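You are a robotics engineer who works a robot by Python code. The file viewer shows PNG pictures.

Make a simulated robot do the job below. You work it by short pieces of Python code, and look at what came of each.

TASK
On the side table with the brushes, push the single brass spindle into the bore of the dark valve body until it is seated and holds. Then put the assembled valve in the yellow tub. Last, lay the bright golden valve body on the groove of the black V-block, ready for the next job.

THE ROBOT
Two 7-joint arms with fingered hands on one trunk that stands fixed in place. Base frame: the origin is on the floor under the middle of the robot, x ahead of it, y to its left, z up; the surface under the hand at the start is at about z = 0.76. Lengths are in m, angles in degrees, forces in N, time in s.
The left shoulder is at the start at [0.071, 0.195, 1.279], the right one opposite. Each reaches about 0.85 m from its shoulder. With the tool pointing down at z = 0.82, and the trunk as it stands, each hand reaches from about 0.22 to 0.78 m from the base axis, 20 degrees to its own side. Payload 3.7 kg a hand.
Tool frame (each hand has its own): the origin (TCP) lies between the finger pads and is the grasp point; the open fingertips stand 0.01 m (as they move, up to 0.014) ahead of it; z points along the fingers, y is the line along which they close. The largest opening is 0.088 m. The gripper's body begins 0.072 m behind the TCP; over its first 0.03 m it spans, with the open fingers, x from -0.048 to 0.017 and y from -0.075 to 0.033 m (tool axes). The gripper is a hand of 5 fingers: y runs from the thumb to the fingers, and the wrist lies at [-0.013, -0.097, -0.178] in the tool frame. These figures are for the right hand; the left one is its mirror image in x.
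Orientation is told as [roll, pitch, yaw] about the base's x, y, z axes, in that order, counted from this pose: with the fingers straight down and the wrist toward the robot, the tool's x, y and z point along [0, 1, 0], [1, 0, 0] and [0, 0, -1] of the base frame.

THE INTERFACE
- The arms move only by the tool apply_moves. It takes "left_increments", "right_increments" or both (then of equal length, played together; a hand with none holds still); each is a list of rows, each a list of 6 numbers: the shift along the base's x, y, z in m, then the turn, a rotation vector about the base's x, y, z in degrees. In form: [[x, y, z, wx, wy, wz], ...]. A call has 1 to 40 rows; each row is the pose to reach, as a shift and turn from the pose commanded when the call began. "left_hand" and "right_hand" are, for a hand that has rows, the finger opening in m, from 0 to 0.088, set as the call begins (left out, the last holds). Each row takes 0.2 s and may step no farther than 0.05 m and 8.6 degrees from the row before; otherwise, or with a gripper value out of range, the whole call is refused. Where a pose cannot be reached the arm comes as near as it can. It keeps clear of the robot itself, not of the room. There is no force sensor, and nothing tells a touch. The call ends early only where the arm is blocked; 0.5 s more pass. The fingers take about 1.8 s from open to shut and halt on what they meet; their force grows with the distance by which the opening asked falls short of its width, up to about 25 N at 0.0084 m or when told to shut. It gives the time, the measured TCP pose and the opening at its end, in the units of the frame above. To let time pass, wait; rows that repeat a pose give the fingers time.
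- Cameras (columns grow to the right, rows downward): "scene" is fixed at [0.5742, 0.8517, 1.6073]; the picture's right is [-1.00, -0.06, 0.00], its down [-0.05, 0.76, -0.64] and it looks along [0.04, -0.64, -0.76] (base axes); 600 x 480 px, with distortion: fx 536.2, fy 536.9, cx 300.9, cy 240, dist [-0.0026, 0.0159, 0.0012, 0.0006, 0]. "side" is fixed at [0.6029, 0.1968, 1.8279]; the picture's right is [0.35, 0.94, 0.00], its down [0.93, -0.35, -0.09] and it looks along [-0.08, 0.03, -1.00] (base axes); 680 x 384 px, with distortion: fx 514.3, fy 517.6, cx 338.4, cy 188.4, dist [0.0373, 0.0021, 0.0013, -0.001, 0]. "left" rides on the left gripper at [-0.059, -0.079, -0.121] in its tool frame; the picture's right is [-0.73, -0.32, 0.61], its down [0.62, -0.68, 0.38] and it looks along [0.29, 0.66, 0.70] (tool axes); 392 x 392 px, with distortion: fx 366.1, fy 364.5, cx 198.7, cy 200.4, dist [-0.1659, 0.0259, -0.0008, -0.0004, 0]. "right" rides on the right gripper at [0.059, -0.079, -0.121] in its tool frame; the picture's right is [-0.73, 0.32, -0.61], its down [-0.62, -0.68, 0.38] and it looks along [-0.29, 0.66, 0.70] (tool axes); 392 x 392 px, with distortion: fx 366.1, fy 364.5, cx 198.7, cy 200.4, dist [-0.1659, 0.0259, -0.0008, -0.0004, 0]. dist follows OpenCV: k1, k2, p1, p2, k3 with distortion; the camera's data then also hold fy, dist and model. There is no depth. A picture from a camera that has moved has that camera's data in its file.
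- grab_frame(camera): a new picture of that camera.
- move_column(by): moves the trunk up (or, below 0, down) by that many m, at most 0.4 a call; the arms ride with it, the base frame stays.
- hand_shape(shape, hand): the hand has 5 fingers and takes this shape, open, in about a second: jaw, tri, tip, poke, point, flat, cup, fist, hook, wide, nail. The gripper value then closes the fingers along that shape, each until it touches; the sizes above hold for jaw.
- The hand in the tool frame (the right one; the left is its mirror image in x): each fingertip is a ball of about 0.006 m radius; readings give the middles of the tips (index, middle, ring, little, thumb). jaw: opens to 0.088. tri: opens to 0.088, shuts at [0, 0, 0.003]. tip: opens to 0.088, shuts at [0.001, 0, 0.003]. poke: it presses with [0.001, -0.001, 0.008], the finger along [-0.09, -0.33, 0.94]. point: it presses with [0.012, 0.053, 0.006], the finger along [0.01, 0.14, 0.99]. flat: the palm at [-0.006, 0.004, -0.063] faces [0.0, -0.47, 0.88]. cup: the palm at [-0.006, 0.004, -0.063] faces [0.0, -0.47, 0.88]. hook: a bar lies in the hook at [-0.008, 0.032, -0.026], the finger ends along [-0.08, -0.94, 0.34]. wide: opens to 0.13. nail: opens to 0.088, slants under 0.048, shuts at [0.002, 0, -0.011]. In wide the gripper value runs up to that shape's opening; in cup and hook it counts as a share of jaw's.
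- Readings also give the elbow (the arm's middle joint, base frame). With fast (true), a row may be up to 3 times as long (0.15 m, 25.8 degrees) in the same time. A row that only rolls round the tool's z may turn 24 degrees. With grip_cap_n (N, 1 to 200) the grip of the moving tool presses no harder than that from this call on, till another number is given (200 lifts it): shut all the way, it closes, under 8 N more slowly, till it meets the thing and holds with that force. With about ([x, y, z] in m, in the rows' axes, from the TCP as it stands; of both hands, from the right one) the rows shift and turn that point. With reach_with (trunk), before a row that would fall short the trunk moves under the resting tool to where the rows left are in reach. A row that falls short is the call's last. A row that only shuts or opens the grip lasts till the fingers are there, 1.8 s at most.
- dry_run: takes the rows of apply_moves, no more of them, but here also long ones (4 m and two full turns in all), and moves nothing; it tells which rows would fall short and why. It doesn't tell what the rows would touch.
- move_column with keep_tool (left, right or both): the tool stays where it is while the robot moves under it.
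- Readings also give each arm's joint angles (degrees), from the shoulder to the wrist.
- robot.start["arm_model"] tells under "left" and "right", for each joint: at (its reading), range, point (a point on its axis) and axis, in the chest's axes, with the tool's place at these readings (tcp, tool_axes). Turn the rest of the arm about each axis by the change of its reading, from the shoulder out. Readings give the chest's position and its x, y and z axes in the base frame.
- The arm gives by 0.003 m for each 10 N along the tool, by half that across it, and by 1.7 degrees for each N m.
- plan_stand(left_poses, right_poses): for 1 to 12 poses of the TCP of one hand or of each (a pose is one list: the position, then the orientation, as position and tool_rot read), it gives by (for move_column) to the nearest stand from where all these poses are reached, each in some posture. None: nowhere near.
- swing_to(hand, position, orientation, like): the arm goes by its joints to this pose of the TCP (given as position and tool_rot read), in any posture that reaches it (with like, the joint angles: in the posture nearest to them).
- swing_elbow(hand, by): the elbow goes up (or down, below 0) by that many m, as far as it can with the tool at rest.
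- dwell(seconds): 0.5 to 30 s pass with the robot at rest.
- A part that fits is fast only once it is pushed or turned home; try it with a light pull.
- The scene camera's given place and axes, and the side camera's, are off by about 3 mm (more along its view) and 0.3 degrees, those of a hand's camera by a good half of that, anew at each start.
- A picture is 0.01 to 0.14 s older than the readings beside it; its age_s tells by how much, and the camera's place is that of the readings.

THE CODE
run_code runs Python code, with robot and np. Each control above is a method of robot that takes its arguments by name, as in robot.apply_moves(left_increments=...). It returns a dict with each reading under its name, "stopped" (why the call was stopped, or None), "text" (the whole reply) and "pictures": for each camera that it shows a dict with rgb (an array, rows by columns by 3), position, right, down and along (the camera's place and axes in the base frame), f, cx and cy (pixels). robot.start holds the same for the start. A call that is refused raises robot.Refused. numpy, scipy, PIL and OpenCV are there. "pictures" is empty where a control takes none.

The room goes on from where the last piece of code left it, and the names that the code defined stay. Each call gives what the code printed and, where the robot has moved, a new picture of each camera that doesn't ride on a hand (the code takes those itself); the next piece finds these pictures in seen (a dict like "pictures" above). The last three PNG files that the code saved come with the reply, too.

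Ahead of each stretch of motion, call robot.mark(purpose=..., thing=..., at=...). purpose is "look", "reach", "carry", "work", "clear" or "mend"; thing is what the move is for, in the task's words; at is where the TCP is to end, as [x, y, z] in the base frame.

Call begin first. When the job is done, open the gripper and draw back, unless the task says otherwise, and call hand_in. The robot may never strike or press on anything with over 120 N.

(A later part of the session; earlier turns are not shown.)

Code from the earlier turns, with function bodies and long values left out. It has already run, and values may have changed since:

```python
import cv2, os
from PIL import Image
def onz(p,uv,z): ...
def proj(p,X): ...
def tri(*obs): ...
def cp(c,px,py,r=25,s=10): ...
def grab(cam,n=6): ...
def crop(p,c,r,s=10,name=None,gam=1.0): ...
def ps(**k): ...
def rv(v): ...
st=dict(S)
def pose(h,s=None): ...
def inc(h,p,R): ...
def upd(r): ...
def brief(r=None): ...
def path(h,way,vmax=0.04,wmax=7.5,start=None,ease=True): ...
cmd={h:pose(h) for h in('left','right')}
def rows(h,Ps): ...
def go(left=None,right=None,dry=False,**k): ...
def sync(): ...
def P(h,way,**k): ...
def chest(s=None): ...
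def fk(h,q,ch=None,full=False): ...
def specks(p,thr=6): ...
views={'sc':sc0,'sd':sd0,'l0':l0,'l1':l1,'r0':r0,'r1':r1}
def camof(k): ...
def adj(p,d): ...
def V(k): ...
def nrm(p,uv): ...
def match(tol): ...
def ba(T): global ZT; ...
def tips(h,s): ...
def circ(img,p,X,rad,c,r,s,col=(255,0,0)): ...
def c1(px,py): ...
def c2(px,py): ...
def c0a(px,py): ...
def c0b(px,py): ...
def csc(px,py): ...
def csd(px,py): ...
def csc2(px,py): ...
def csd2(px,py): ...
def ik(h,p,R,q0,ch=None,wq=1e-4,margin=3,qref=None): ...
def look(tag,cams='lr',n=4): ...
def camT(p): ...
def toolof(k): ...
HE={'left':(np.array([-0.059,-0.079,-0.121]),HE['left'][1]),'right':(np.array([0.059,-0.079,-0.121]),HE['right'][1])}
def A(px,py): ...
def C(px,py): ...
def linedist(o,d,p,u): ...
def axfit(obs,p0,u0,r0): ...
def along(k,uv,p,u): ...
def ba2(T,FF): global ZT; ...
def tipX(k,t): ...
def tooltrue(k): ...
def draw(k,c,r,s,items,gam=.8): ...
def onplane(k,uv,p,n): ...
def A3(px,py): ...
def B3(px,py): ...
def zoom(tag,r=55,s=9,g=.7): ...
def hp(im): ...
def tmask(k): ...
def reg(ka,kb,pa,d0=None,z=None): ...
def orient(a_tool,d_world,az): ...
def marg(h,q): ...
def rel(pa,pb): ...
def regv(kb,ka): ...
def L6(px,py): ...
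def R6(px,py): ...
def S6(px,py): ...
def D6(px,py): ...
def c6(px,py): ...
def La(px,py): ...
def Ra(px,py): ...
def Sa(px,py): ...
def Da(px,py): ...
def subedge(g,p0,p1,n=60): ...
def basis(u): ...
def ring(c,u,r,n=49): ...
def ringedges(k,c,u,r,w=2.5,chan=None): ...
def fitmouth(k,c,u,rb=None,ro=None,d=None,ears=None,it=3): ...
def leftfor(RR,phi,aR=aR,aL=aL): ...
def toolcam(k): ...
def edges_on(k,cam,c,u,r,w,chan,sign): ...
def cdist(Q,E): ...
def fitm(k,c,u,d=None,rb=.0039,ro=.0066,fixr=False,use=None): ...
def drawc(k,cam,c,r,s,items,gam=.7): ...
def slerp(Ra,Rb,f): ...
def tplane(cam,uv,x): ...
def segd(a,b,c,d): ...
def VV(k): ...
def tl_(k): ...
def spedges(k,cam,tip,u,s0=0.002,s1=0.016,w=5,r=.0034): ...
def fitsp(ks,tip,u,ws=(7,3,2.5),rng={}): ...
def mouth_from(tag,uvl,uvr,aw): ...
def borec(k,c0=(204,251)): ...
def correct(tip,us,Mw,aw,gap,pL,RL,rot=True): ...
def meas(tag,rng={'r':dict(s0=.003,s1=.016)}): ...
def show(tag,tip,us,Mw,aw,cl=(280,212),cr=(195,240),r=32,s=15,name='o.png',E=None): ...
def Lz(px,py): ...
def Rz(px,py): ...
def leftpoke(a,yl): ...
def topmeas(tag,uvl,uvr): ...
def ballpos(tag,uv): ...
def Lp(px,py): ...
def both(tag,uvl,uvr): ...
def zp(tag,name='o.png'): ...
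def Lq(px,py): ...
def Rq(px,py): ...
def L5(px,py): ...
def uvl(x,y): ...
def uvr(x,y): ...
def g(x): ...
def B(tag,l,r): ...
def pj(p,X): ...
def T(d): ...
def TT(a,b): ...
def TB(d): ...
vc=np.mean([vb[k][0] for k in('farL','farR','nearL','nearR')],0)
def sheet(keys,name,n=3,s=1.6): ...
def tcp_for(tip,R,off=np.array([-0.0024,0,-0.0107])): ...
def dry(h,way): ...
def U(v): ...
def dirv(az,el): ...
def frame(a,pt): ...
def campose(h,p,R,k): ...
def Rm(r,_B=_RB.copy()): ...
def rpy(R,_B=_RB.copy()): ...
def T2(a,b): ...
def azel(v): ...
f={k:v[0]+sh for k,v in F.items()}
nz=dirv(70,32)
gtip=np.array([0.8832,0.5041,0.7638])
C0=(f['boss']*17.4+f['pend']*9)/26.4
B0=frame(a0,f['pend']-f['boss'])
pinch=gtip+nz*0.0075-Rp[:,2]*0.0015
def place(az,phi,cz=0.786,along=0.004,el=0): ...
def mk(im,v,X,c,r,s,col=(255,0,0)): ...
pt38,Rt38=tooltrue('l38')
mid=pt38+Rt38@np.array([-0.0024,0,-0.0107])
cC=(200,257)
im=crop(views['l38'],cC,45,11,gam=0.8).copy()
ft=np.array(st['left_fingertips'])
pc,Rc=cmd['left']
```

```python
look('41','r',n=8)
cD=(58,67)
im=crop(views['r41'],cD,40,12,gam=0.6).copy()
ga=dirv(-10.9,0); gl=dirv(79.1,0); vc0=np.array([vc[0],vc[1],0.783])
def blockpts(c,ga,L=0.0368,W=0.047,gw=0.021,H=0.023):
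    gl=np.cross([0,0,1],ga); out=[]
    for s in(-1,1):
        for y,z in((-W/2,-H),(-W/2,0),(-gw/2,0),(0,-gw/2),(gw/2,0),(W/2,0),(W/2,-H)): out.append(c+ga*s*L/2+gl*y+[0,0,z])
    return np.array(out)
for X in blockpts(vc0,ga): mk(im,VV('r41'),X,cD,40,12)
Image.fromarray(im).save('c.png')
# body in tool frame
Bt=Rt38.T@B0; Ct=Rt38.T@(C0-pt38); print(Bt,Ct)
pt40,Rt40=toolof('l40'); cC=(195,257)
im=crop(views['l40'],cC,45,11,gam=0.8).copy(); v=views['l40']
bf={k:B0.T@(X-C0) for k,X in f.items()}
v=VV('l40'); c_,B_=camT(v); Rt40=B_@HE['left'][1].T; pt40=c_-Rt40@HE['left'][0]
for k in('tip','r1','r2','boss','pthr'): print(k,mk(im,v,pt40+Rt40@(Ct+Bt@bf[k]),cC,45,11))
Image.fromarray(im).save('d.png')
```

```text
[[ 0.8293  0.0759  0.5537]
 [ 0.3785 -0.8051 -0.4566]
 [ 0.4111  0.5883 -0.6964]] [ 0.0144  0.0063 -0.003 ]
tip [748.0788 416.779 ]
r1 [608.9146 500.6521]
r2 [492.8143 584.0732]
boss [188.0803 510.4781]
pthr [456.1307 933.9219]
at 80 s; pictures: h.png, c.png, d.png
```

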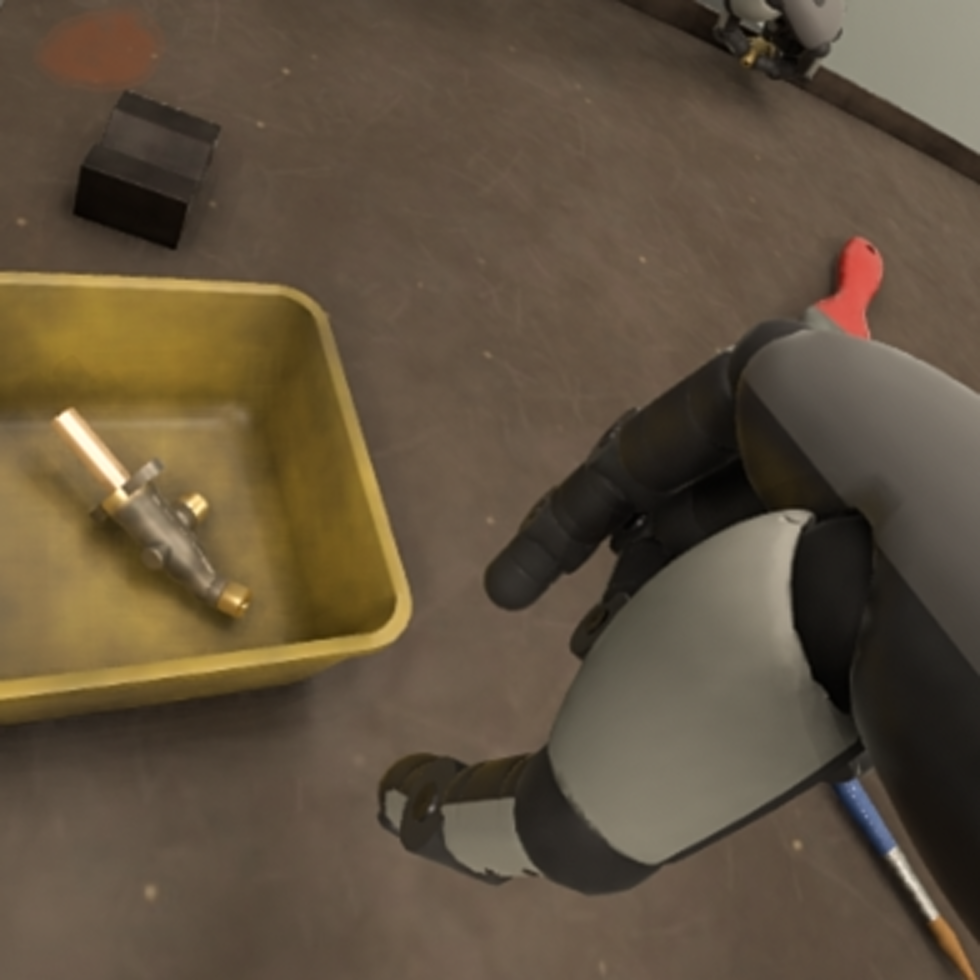

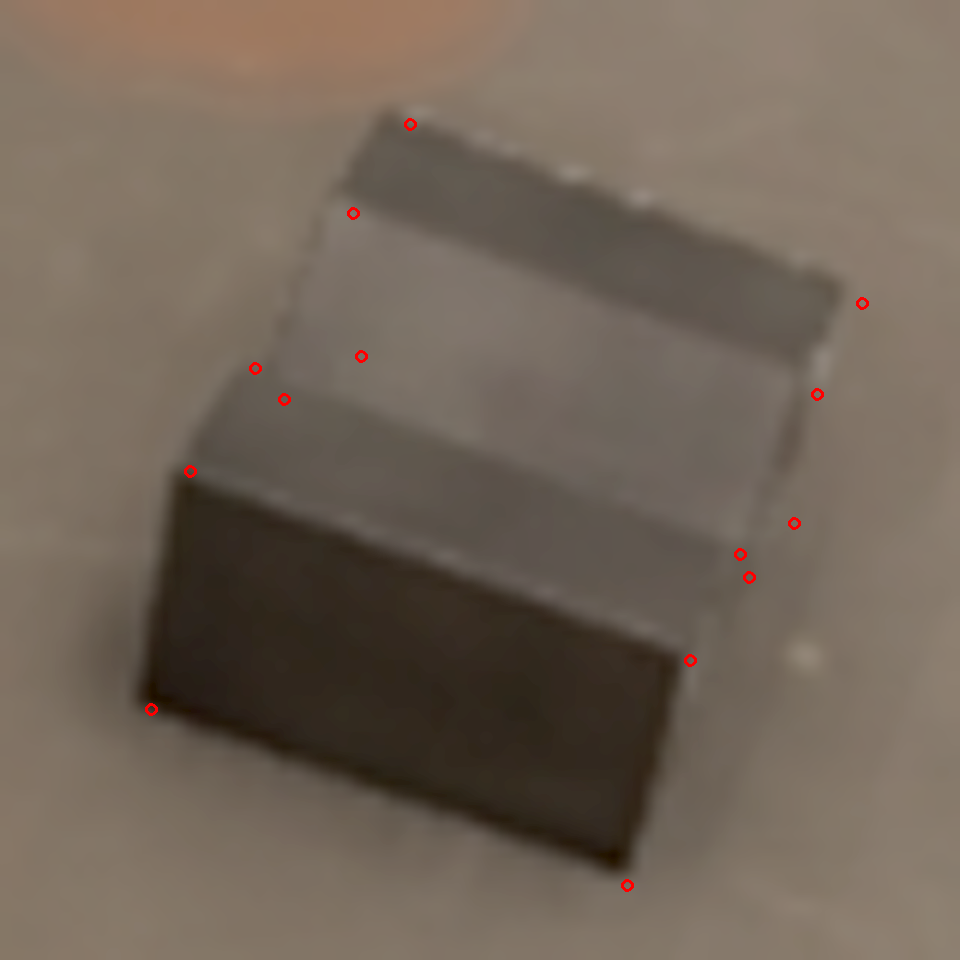

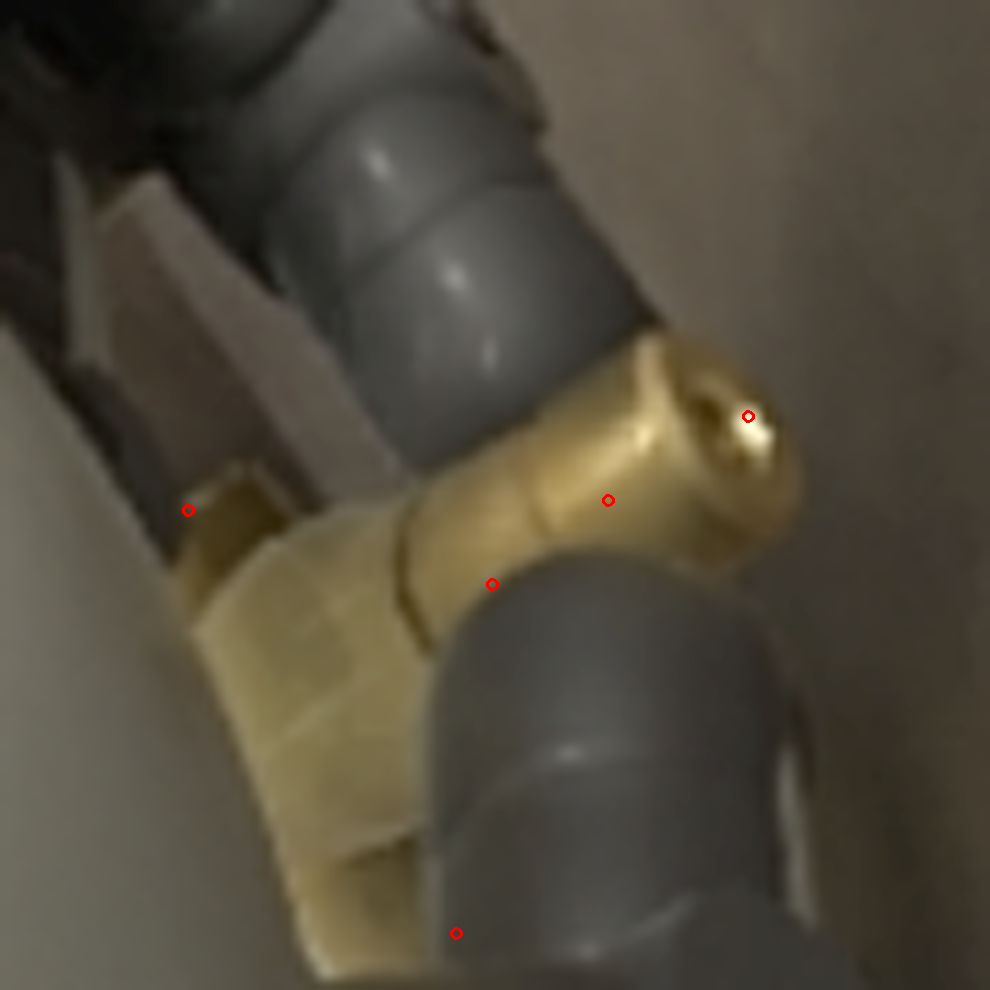

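```python
regv('l40','l37')
pt40,Rt40=tooltrue('l40'); print(pt40-pt38)
def bodypts():
    pts=[]
    def cyl(a,b,r,n=5,m=16):
        a=np.array(a,float); b=np.array(b,float); d=U(b-a); u=U(np.cross(d,[0.3,0.2,1])); w=np.cross(d,u)
        rr=np.linspace(*(r if isinstance(r,tuple) else (r,r)),n)
        for t,r_ in zip(np.linspace(0,1,n),rr):
            for th in np.linspace(0,2*np.pi,m,endpoint=False): pts.append(a+(b-a)*t+r_*(u*np.cos(th)+w*np.sin(th)))
    cyl((-11,0,0.3),(17.5,0,0.5),6.5,12,24); cyl((-16.5,0,-0.5),(-11,0,0.3),(4.6,6.5),3); cyl((-25.4,0,-7),(-16.5,0,-0.5),4.5,5)
    cyl((0,0,0),(0,-9,0),2.8,4,12); cyl((1,5,0),(1,17.4,0),4.5,7)
    for z in(-11,12): cyl((16.5,0,z),(19.5,0,z),4,2,12)
    cyl((16.5,0,0.5),(20.5,0,0.5),6.8,2)
    return np.array(pts)/1000
BP=bodypts()
def over(k,Xs,c,r,s,gam=0.8,col=(255,0,0)):
    im=crop(views[k],c,r,s,gam=gam).copy()
    uv=(proj(VV(k),Xs)-(np.array(c)-r)+.5)*s-.5
    m=np.zeros(im.shape[:2],np.uint8)
    for u in uv: cv2.circle(im,tuple(int(x) for x in u),1,col,-1)
    return im
W40=pt40+(Ct+BP@Bt.T)@Rt40.T; W30=C0+BP@B0.T
a=np.hstack([over('sc30',W30,(116,402),27,15),over('sc40',W40,(116,402),27,15)])
b=np.hstack([over('l36',W30,(282,268),54,7.5),over('l40',W40,(180,262),54,7.5)])
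Image.fromarray(np.vstack([a,b])).save('c.png')
```

```text
l40 n 32667 corr 0.8 [ 0.7 -0.1 -1. ] [0.22 0.16 0.02] tool [0.8858 0.5137 0.7752]
[-0.002  -0.0033  0.0132]
at 80 s; pictures: c.png
```

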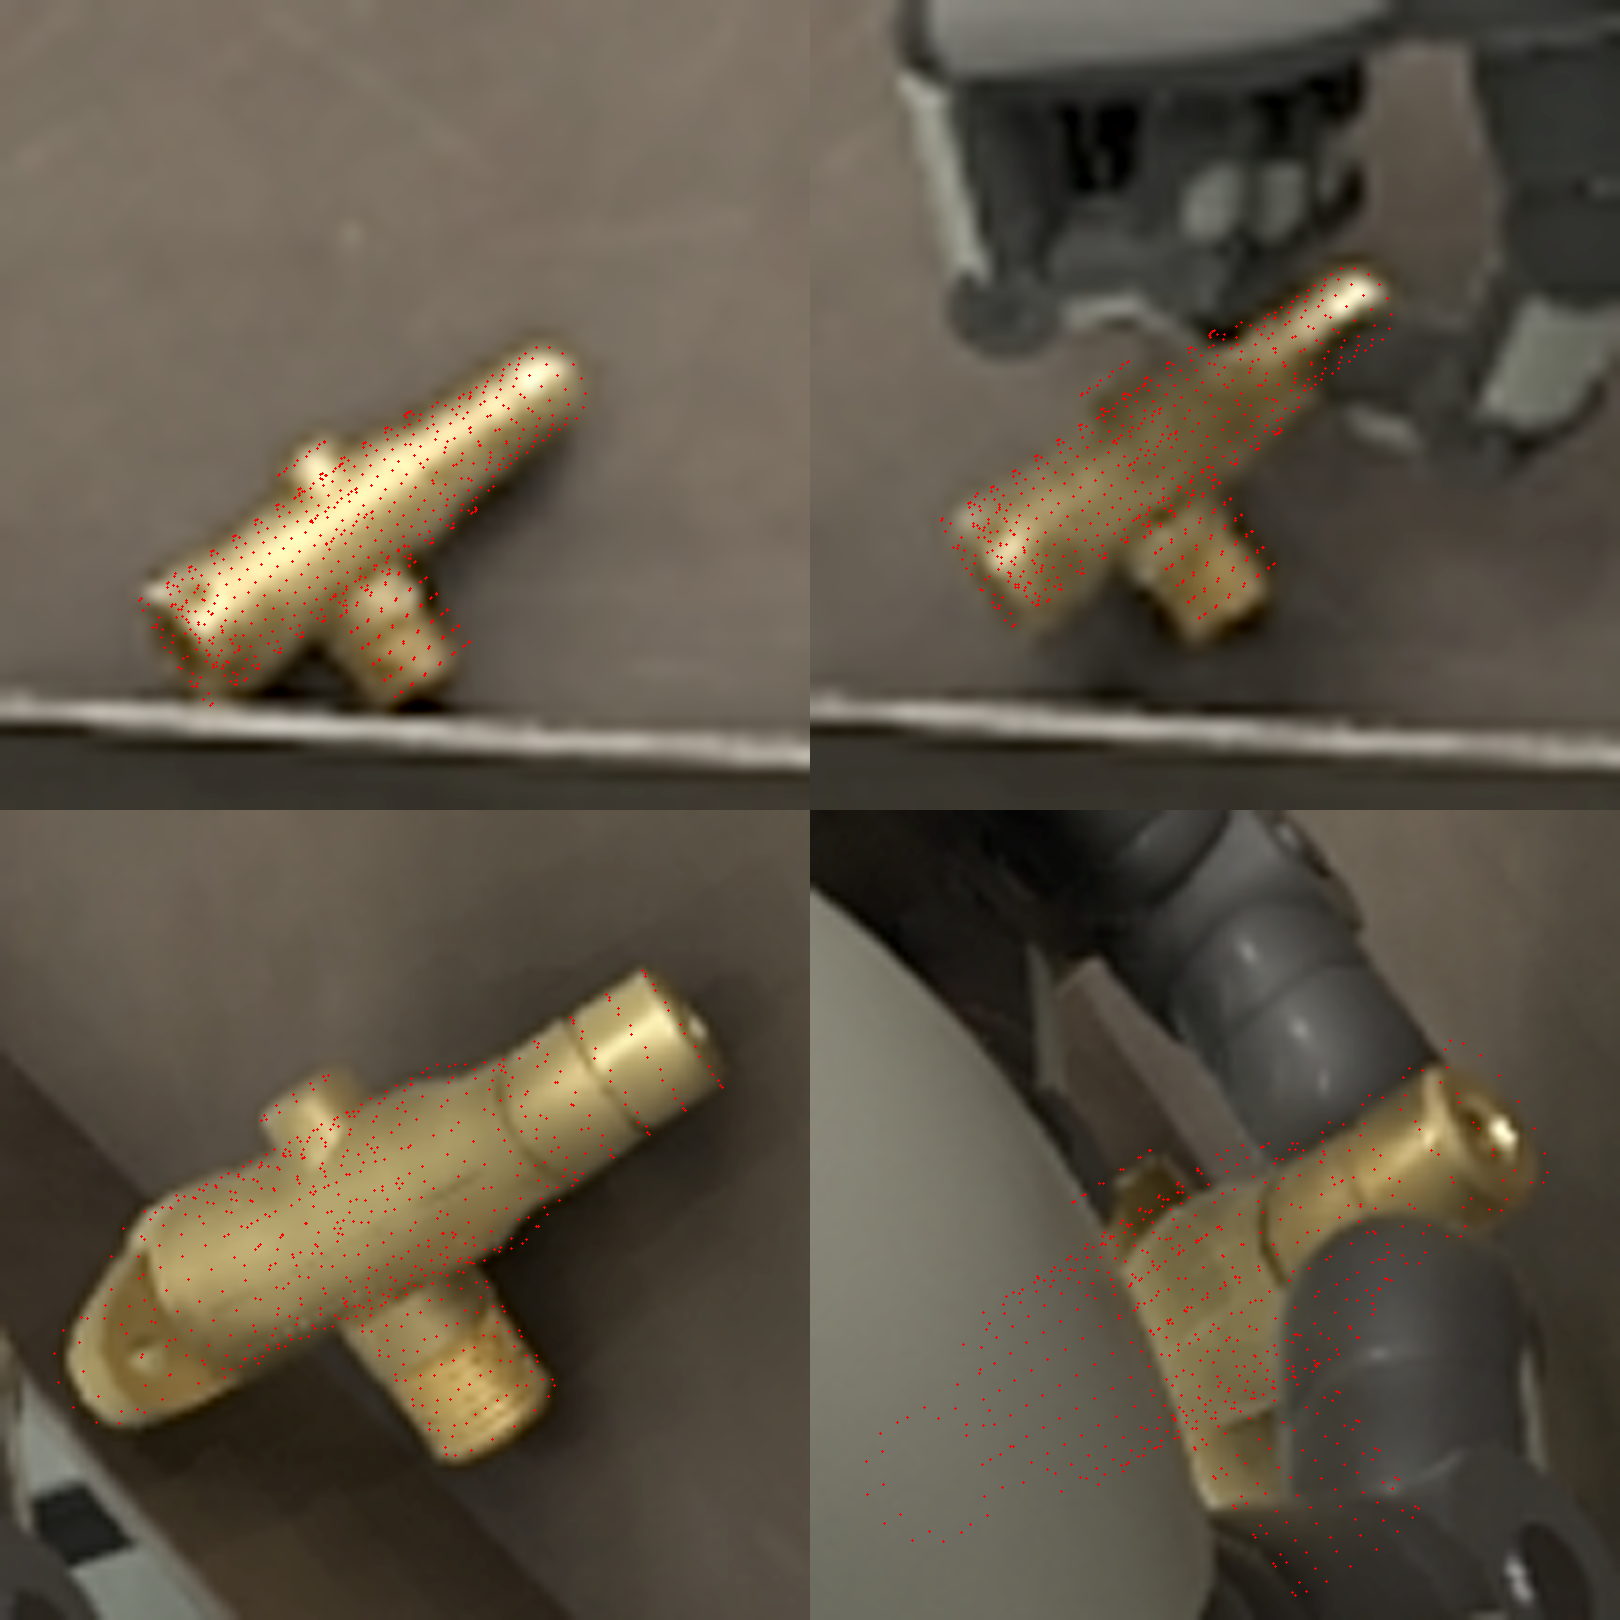

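```python
from scipy.optimize import minimize
Dc=rv([0,-6,0]) if (rv([0,-6,0])@np.array([1,0,0]))[2]>0 else rv([0,6,0])
pv=np.array([-0.0025,0,-0.009])
Bt2=Dc@Bt; Ct2=pv+Dc@(Ct-pv)+[0,-0.001,-0.0005]
Lb,Wb,gw=0.0368,0.047,0.021
def sdb(X):
    x,y,z=np.abs(X[:,0])-Lb/2,np.abs(X[:,1]),X[:,2]
    d2=np.maximum.reduce([z,(z-y+gw/2)/np.sqrt(2),y-Wb/2])
    return np.where((x>0)&(d2>0),np.hypot(x,d2),np.maximum(x,d2))
def Bpose(phi,tilt,yaw=0): return rv([0,0,yaw])@rv([0,tilt,0])@rv([phi,0,0])
com=np.array([0.001,0.0012,0])
def drop(R,x,y,P_=BP):
    X=P_@R.T+[x,y,0]; m=(np.abs(X[:,0])<=Lb/2)&(np.abs(X[:,1])<=Wb/2)
    top=np.minimum(0,np.abs(X[m,1])-gw/2); return (top-X[m,2]).max()
for x in (-0.006,-0.003,0,0.003,0.005,0.008):
    best=None
    for s0 in ([20,0,0,2],[5,5,0,0],[30,-5,0,3]):
        r=minimize(lambda v:1000*(drop(Bpose(*v[:3]),x,v[3]/1000)+(Bpose(*v[:3])@com)[2]),s0,method='Nelder-Mead',options=dict(initial_simplex=np.array(s0)+np.vstack([np.zeros(4),np.diag([6,4,4,1.5])]),maxiter=800))
        if best is None or r.fun<best.fun: best=r
    print('rest x',x,'phi,tilt,yaw,y',best.x.round(1),'com z mm',round(best.fun,1))
def fing(op):
    I=np.array([-0.0027,0.0062+op,-0.0107]); Th=np.array([-0.0024,-0.0103-op,-0.0117])
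    S=[(I,.006),(I+[0,0.001,0.004],.004),(I+0.013*np.array([0,.55,-.83]),.008),(I+[0,0.011,-0.029],.009),(Th,.0065),(Th+[0,0.002,0.004],.004),(Th+0.010*np.array([0,-.87,-.5]),.007),(Th+0.02*np.array([0,-.87,-.5]),.009),
       (np.array([0.008,0.008,-0.034]),.008),(np.array([0.021,0.005,-0.04]),.008),(np.array([0.032,0.003,-0.046]),.008)]
    return np.array([s[0] for s in S]),np.array([s[1] for s in S])
FC=np.vstack([fing(0)[0],fing(0.004)[0]]); FR=np.r_[fing(0)[1],fing(0.004)[1]]
Fb=(FC-Ct2)@Bt2
for x in (0,0.003,0.005):
  for phi in (-15,-5,5,15):
    best=None
    for tilt in range(-6,22,2):
      for y in np.arange(-0.002,0.0061,0.001):
        R=Bpose(phi,tilt); z=drop(R,x,y); zb=z
        while (sdb(Fb@R.T+[x,y,z])-FR).min()<0.0003: z+=0.0005
        c=(z+(R@com)[2])*1000+abs(tilt)*0.05
        if best is None or c<best[0]: best=(c,tilt,y,z,z-zb)
    print(x,phi,np.round(best,4))
```

```text
rest x -0.006 phi,tilt,yaw,y [ 11.3 -12.6  -7.6   0.2] com z mm 2.5
rest x -0.003 phi,tilt,yaw,y [ 10.  -11.4  -6.1   0.1] com z mm 2.7
rest x 0 phi,tilt,yaw,y [ 9.1 -8.8 -2.2 -0.4] com z mm 2.8
rest x 0.003 phi,tilt,yaw,y [19.9  2.3  4.   1.5] com z mm 1.5
rest x 0.005 phi,tilt,yaw,y [21.3  9.7 -3.   1.6] com z mm 1.3
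rest x 0.008 phi,tilt,yaw,y [22.4 15.8 -5.7  1.5] com z mm 1.4
0 -15 [8.5173 0.     0.005  0.0088 0.    ]
0 -5 [10.0502  0.      0.005   0.0102  0.    ]
0 5 [11.2662 12.      0.      0.0108  0.    ]
0 15 [12.6765 16.     -0.002   0.0119  0.0005]
0.003 -15 [8.5173 0.     0.005  0.0088 0.    ]
0.003 -5 [8.5893 4.     0.005  0.0086 0.0025]
0.003 5 [11.1425 12.      0.      0.0106  0.0005]
0.003 15 [12.6765 16.     -0.002   0.0119  0.0005]
0.005 -15 [8.5173 0.     0.005  0.0088 0.    ]
0.005 -5 [ 7.0431 10.      0.006   0.0068  0.0005]
0.005 5 [10.6387 10.      0.006   0.0102  0.004 ]
0.005 15 [12.2709 20.     -0.002   0.0113  0.    ]
at 80 s; pictures: none, as the robot has not moved
```

```python
FC=np.vstack([fing(0)[0],np.vstack([fing(0.006)[0][:4],fing(0.003)[0][4:]])]); Fb=(FC-Ct2)@Bt2
for x in (0.0035,):
  for phi in (-20,-15,-10,-5,0):
    best=None
    for tilt in range(-4,14,2):
      for y in np.arange(0,0.0051,0.001):
        R=Bpose(phi,tilt); z=drop(R,x,y); zb=z
        while (sdb(Fb@R.T+[x,y,z])-FR).min()<0.0003: z+=0.00025
        c=(z+(R@com)[2])*1000+abs(tilt)*0.05+y*200
        if best is None or c<best[0]: best=(c,tilt,y,z,z-zb)
    print(x,phi,np.round(best,4))
vc0=np.array([0.5065,0.2135,0.783])
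def lay(az,phi,tilt,x,y,z,Bt_=None,Ct_=None):
    Bt_=Bt2 if Bt_ is None else Bt_; Ct_=Ct2 if Ct_ is None else Ct_
    G_=rv([0,0,az]); Bw=G_@Bpose(phi,tilt); Cw=vc0+G_@np.array([x,y,z]); R=Bw@Bt_.T
    return Cw-R@Ct_,R
pc,Rc=cmd['left']
for az in (-10.9,169.1):
    p,R=lay(az,-10,4,0.0035,0.004,0.009)
    print(az,p,rpy(R),'cam',p+R@[-0.059,-0.079,-0.121],'wr',p+R@[0.013,-0.097,-0.178])
    Ps=P('left',[(pc+[-0.015,-0.02,0.04],Rc),(np.array([0.66,0.33,0.86]),slerp(Rc,R,0.6)),(p+[0,0,0.05],R),(p,R)],vmax=0.035,wmax=7.5)
    print(len(Ps),dry('left',Ps)); print(ps(left_poses=[[float(x) for x in list(p)+list(rpy(R))]]))
    q=np.array(st['left_joint angles'])
    for pp,RR in Ps:
        q,e=ik('left',pp,RR,q); print('  ',pp.round(3),rpy(RR).round(),q.round(),round(e,4),'camz',(pp+RR@[-0.059,-0.079,-0.121])[2].round(3),'elb',fk('left',q,full=True)[2][3].round(2))
```

```text
0.0035 -20 [9.9557 4.     0.     0.0102 0.    ]
0.0035 -15 [10.0682  6.      0.005   0.0092  0.0003]
0.0035 -10 [10.8631  6.      0.005   0.0099  0.0003]
0.0035 -5 [11.6329 10.      0.003   0.0108  0.    ]
0.0035 0 [12.0697 12.      0.002   0.0113  0.    ]
-10.9 [0.4992 0.2228 0.7848] [ 36.1359  19.605  -78.6956] cam [0.3721 0.2517 0.8706] wr [0.3987 0.2441 0.96  ]
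18 left hand would fall short: row 14, 15, 16, 17, 18 (row 14: joint 4 at its end (1 is at the shoulder); short by 0.027 m and 3.0 degrees; the last pose is in reach with the trunk moved by 0.05 m; with reach_with the robot looks for a place from which the rows are in reach)
by: 0.1
   [0.883 0.507 0.789] [ 32.   0. -20.] [ 95.  42. -40.  47.  46. -46. -34.] 0.0 camz 0.86 elb [0.46 0.4  0.95]
   [0.871 0.493 0.815] [ 32.   0. -20.] [ 94.  46. -40.  57.  44. -51. -28.] 0.0 camz 0.887 elb [0.44 0.42 0.95]
   [0.845 0.473 0.821] [ 33.   1. -25.] [ 89.  51. -40.  70.  45. -54. -26.] 0.0 camz 0.892 elb [0.42 0.44 0.95]
   [0.819 0.453 0.826] [ 34.   3. -29.] [ 85.  56. -39.  80.  47. -56. -24.] 0.0 camz 0.897 elb [0.39 0.46 0.95]
   [0.793 0.433 0.832] [ 35.   4. -33.] [ 82.  60. -39.  89.  48. -57. -23.] 0.0 camz 0.903 elb [0.37 0.47 0.95]
   [0.767 0.413 0.837] [ 35.   5. -37.] [ 79.  64. -39.  98.  50. -58. -23.] 0.0 camz 0.909 elb [0.35 0.49 0.96]
   [0.741 0.393 0.843] [ 36.   7. -42.] [ 77.  67. -39. 105.  51. -59. -22.] 0.0 camz 0.915 elb [0.34 0.5  0.97]
   [0.715 0.373 0.848] [ 36.   8. -46.] [ 75.  71. -39. 112.  52. -59. -22.] 0.0 camz 0.921 elb [0.32 0.5  0.98]
   [0.689 0.353 0.854] [ 37.  10. -50.] [ 74.  74. -39. 119.  54. -60. -22.] 0.0 camz 0.928 elb [0.31 0.51 1.  ]
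   [0.663 0.333 0.859] [ 37.  11. -54.] [ 73.  77. -39. 125.  55. -60. -22.] 0.0 camz 0.935 elb [0.3  0.52 1.01]
   [0.636 0.314 0.856] [ 37.  13. -58.] [ 71.  80. -40. 131.  54. -59. -21.] 0.0 camz 0.933 elb [0.29 0.52 1.02]
   [0.609 0.296 0.852] [ 37.  14. -62.] [ 70.  82. -40. 136.  53. -59. -20.] 0.0 camz 0.93 elb [0.28 0.52 1.03]
   [0.581 0.278 0.848] [ 37.  15. -66.] [ 79.  85. -52. 141.  53. -57. -20.] 0.0037 camz 0.928 elb [0.28 0.52 1.04]
   [0.554 0.259 0.843] [ 37.  17. -70.] [ 82.  84. -55. 141.  59. -57. -26.] 0.0245 camz 0.925 elb [0.28 0.52 1.04]
   [0.526 0.241 0.839] [ 37.  18. -75.] [ 82.  83. -56. 141.  66. -58. -32.] 0.0445 camz 0.923 elb [0.28 0.52 1.04]
   [0.499 0.223 0.835] [ 36.  20. -79.] [ 83.  82. -56. 141.  71. -59. -38.] 0.0636 camz 0.92 elb [0.29 0.52 1.03]
   [0.499 0.223 0.801] [ 36.  20. -79.] [ 70.  81. -53. 141.  59. -54. -35.] 0.0566 camz 0.887 elb [0.28 0.52 1.01]
   [0.499 0.223 0.785] [ 36.  20. -79.] [ 63.  80. -50. 141.  53. -53. -33.] 0.0515 camz 0.871 elb [0.28 0.52 1.  ]
169.1 [0.5138 0.2042 0.7848] [ 36.1359  19.605  101.3044] cam [0.6409 0.1753 0.8706] wr [0.6143 0.1829 0.96  ]
20 every row is in reach
by: 0.0
   [0.882 0.507 0.79 ] [ 32.   0. -20.] [ 95.  42. -40.  47.  46. -46. -34.] 0.0 camz 0.861 elb [0.46 0.4  0.95]
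   [0.869 0.492 0.816] [ 32.   0. -19.] [ 93.  45. -39.  58.  42. -52. -26.] 0.0 camz 0.887 elb [0.44 0.42 0.95]
   [0.848 0.475 0.82 ] [ 31.   1. -12.] [ 91.  48. -40.  68.  35. -60. -10.] 0.0 camz 0.896 elb [0.43 0.43 0.95]
   [0.826 0.458 0.825] [30.  2. -4.] [ 90.  49. -42.  75.  31. -69.   2.] 0.0 camz 0.904 elb [0.43 0.43 0.95]
   [0.804 0.441 0.83 ] [29.  4.  3.] [ 91.  49. -44.  81.  29. -78.  12.] 0.0 camz 0.911 elb [0.43 0.43 0.95]
   [0.782 0.424 0.834] [29.  5. 10.] [ 92.  50. -47.  85.  28. -86.  21.] 0.0 camz 0.919 elb [0.43 0.44 0.95]
   [0.76  0.407 0.839] [28.  7. 18.] [ 93.  50. -49.  89.  29. -95.  29.] 0.0 camz 0.926 elb [0.43 0.44 0.96]
   [0.738 0.39  0.843] [28.  8. 25.] [  96.   50.  -54.   92.   31. -102.   38.] 0.0 camz 0.933 elb [0.43 0.44 0.97]
   [0.716 0.374 0.848] [28. 10. 32.] [ 100.   51.  -58.   94.   36. -109.   48.] 0.0 camz 0.939 elb [0.44 0.44 0.98]
   [0.695 0.357 0.853] [28. 11. 40.] [ 110.   52.  -72.   96.   47. -112.   62.] 0.0 camz 0.945 elb [0.44 0.44 1.01]
   [0.673 0.34  0.857] [29. 12. 47.] [ 122.   53.  -88.   98.   60. -112.   75.] 0.0 camz 0.95 elb [0.45 0.44 1.05]
   [0.651 0.322 0.858] [29. 14. 55.] [ 129.   52.  -98.  100.   70. -112.   87.] 0.0 camz 0.952 elb [0.45 0.44 1.07]
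   [0.628 0.303 0.854] [30. 15. 62.] [ 133.   51. -104.  102.   79. -112.   98.] 0.0 camz 0.948 elb [0.46 0.44 1.09]
   [0.605 0.283 0.851] [31. 16. 70.] [ 135.   50. -107.  104.   86. -112.  108.] 0.0 camz 0.943 elb [0.46 0.43 1.09]
   [0.583 0.264 0.847] [32. 17. 77.] [ 135.   50. -107.  107.   93. -112.  118.] 0.0 camz 0.938 elb [0.46 0.43 1.09]
   [0.56  0.244 0.843] [33. 18. 85.] [ 134.   50. -107.  109.   99. -111.  128.] 0.0 camz 0.933 elb [0.46 0.43 1.09]
   [0.538 0.225 0.839] [35. 19. 93.] [ 133.   51. -106.  112.  104. -109.  138.] 0.0 camz 0.927 elb [0.46 0.44 1.08]
   [0.515 0.206 0.835] [ 36.  20. 101.] [ 131.   52. -106.  115.  109. -106.  147.] 0.0 camz 0.921 elb [0.46 0.44 1.08]
   [0.514 0.204 0.802] [ 36.  20. 101.] [ 128.   51. -108.  114.  106. -103.  147.] 0.0 camz 0.888 elb [0.46 0.44 1.06]
   [0.514 0.204 0.785] [ 36.  20. 101.] [ 126.   50. -109.  113.  104. -101.  147.] 0.0 camz 0.871 elb [0.46 0.43 1.06]
at 80 s; pictures: scene, side
```

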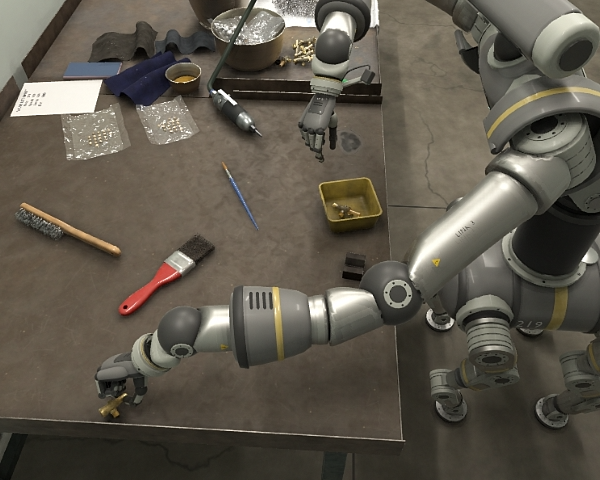

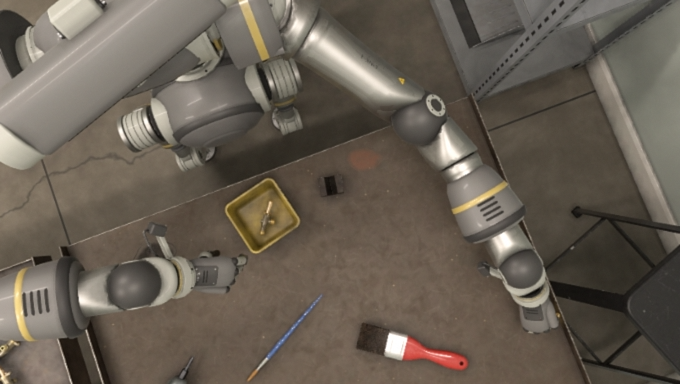

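```python
pl_,Rl_=lay(169.1,-14,5,0.0035,0.004,0.0095); print(pl_,rpy(Rl_))
pc,Rc=cmd['left']
Ps=P('left',[(pc+[-0.012,-0.018,0.03],Rc),(np.array([0.68,0.345,0.84]),slerp(Rc,Rl_,0.55)),(pl_+[0.02,0.014,0.04],slerp(Rc,Rl_,0.96)),(pl_+[0,0,0.02],Rl_)],vmax=0.028,wmax=6.5)
print(len(Ps),dry('left',Ps))
print('min cam z',min((p+R@[-0.059,-0.079,-0.121])[2] for p,R in Ps),'min body z',[round(float((p+(Ct2+BP@Bt2.T)@R.T)[:,2].min()),3) for p,R in Ps])
assert 'every row' in dry('left',Ps)
robot.mark(purpose='carry',thing='golden valve body',at=[float(x) for x in pl_])
go(left=Ps)
print(brief()); print(st['left_fingertips'])
look('42',n=6); views['sc42']=grab('scene',8); views['sd42']=grab('side',8)
```

```text
[0.514  0.2047 0.7853] [ 33.5937  16.2803 100.8348]
22 every row is in reach
min cam z 0.8572620025029026 min body z [0.781, 0.8, 0.803, 0.806, 0.809, 0.811, 0.814, 0.817, 0.82, 0.823, 0.826, 0.829, 0.829, 0.827, 0.825, 0.823, 0.822, 0.82, 0.818, 0.817, 0.805, 0.796]
left [0.5135, 0.2045, 0.8034] [34.8, 16.1, 101.7] w 0.0037 q [134.2, 47.9, -115.7, 114.4, 107.5, -100.0, 149.4] elb [0.4672, 0.4262, 1.0864]
right [0.5698, -0.0099, 0.8692] [11.8, 0.0, 61.9] w 0.0355 q [138.3, 44.1, -108.5, 124.7, -91.3, 38.2, -157.6] elb [0.4794, -0.4066, 1.1113]
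t 85.1 stopped None chest [0.2102, 0.0004, 1.0804]
None
[[-0.0063, 0.0053, -0.0109], [0.0077, -0.0012, -0.0495], [0.0212, -0.0041, -0.0546], [0.0306, -0.0036, -0.0601], [-0.0024, -0.0103, -0.0117]]
at 85 s; pictures: scene, side, h.png
```

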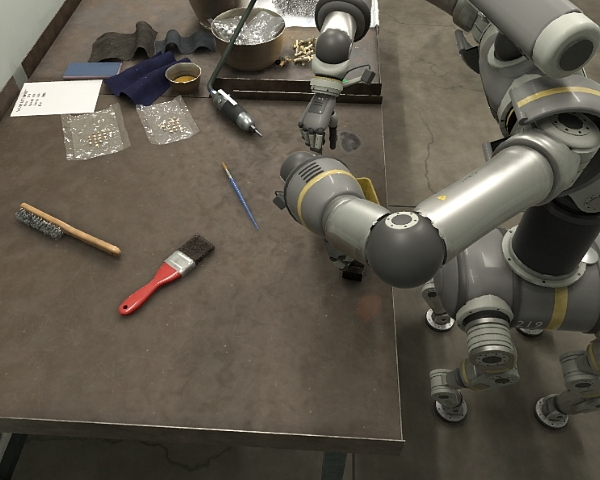

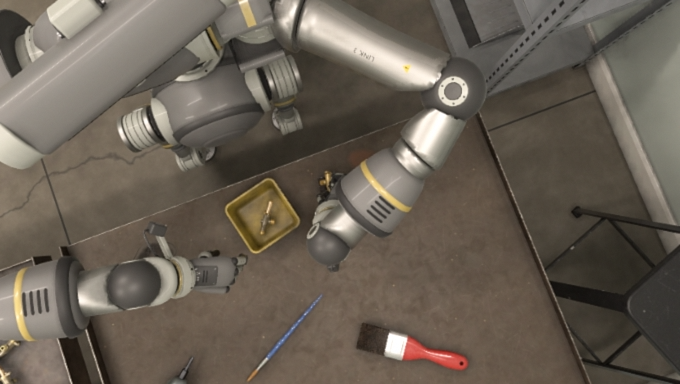

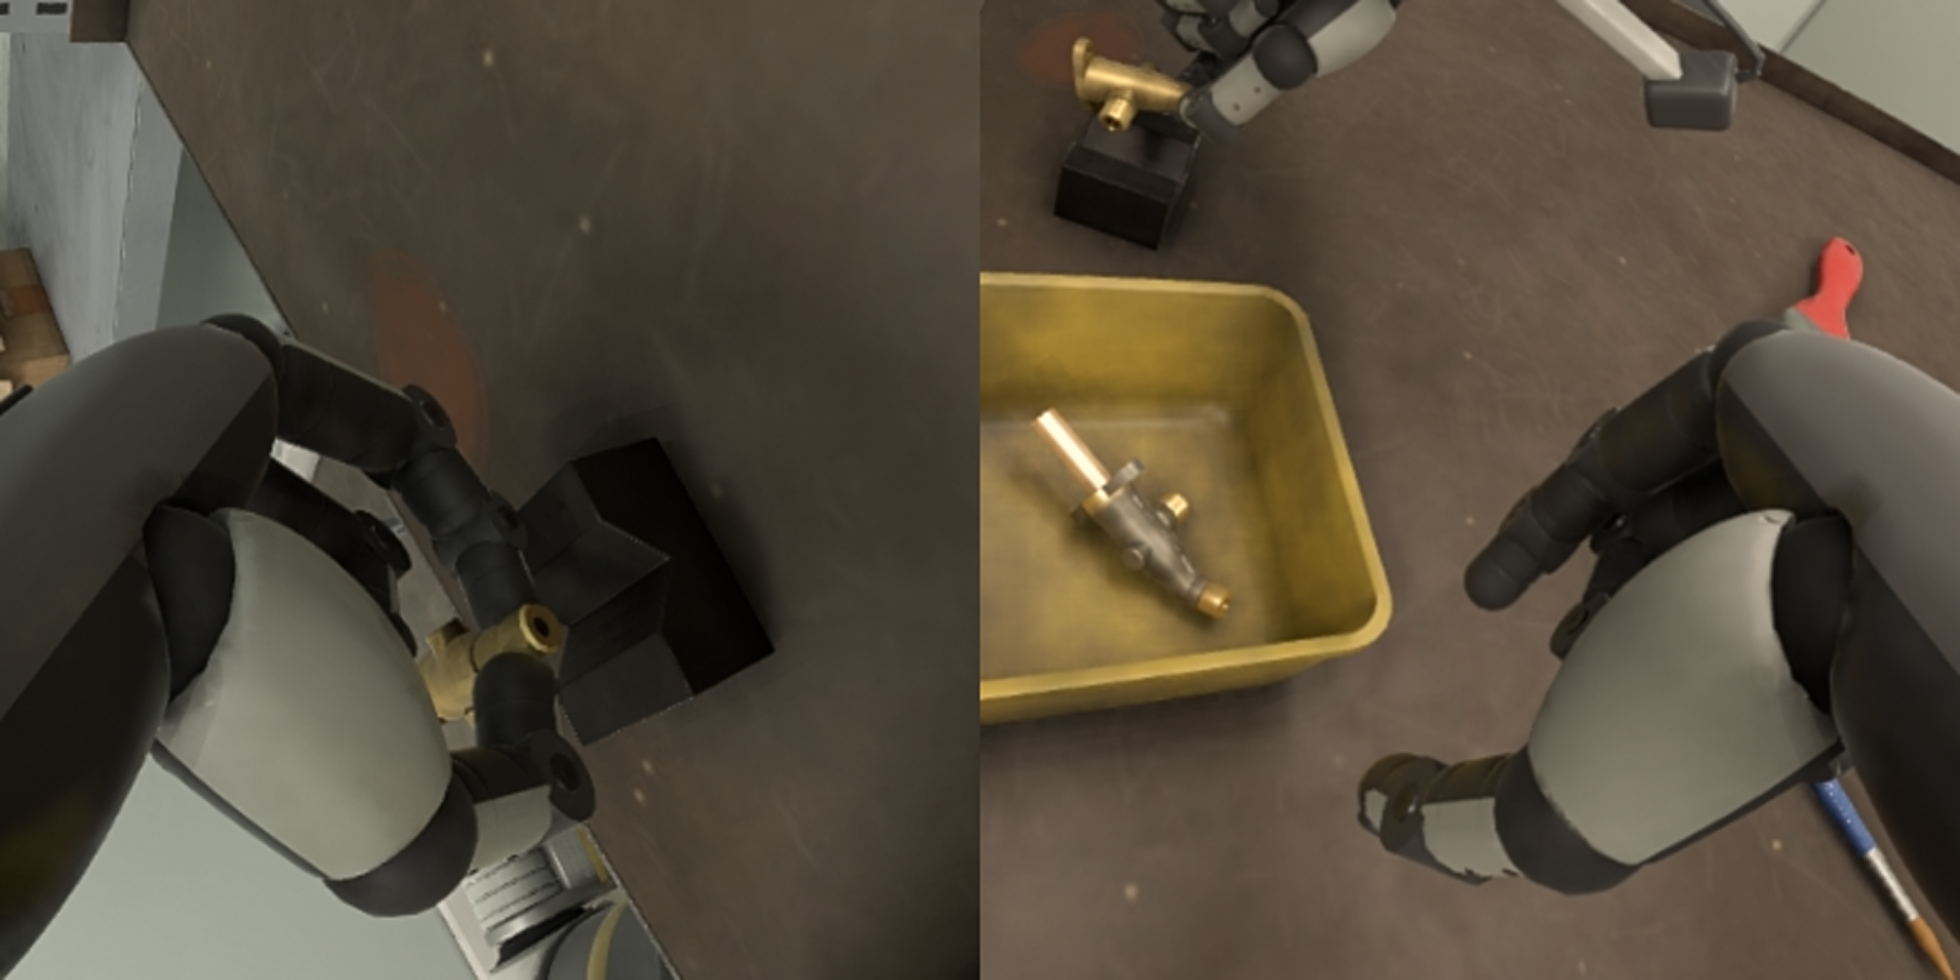

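```python
pL,RL=pose('left')
v=VV('l42'); c_,B_=camT(v); Rt42=B_@HE['left'][1].T; pt42=c_-Rt42@HE['left'][0]; print(pt42,pL)
W=pt42+(Ct2+BP@Bt2.T)@Rt42.T
cL=(236,240); cR=(60,56); cS=(329,182)
BK=blockpts(vc0,ga)
a=crop(views['l42'],cL,80,6,gam=0.5).copy(); b=crop(views['r42'],cR,48,10,gam=0.7).copy()
Image.fromarray(np.hstack([a,b])).save('c.png')
a=over('l42',W,cL,80,6,gam=0.5); b=over('r42',W,cR,48,10,gam=0.7)
for X in BK: mk(a,VV('l42'),X,cL,80,6,(0,255,0)); mk(b,VV('r42'),X,cR,48,10,(0,255,0))
Image.fromarray(np.hstack([a,b])).save('d.png')
Image.fromarray(np.hstack([crop(views['sd42'],cS,20,20,gam=0.7),over('sd42',W,cS,20,20,gam=0.7)])).save('e.png')
```

```text
[0.513  0.2037 0.8044] [0.5135 0.2045 0.8034]
at 85 s; pictures: c.png, d.png, e.png
```

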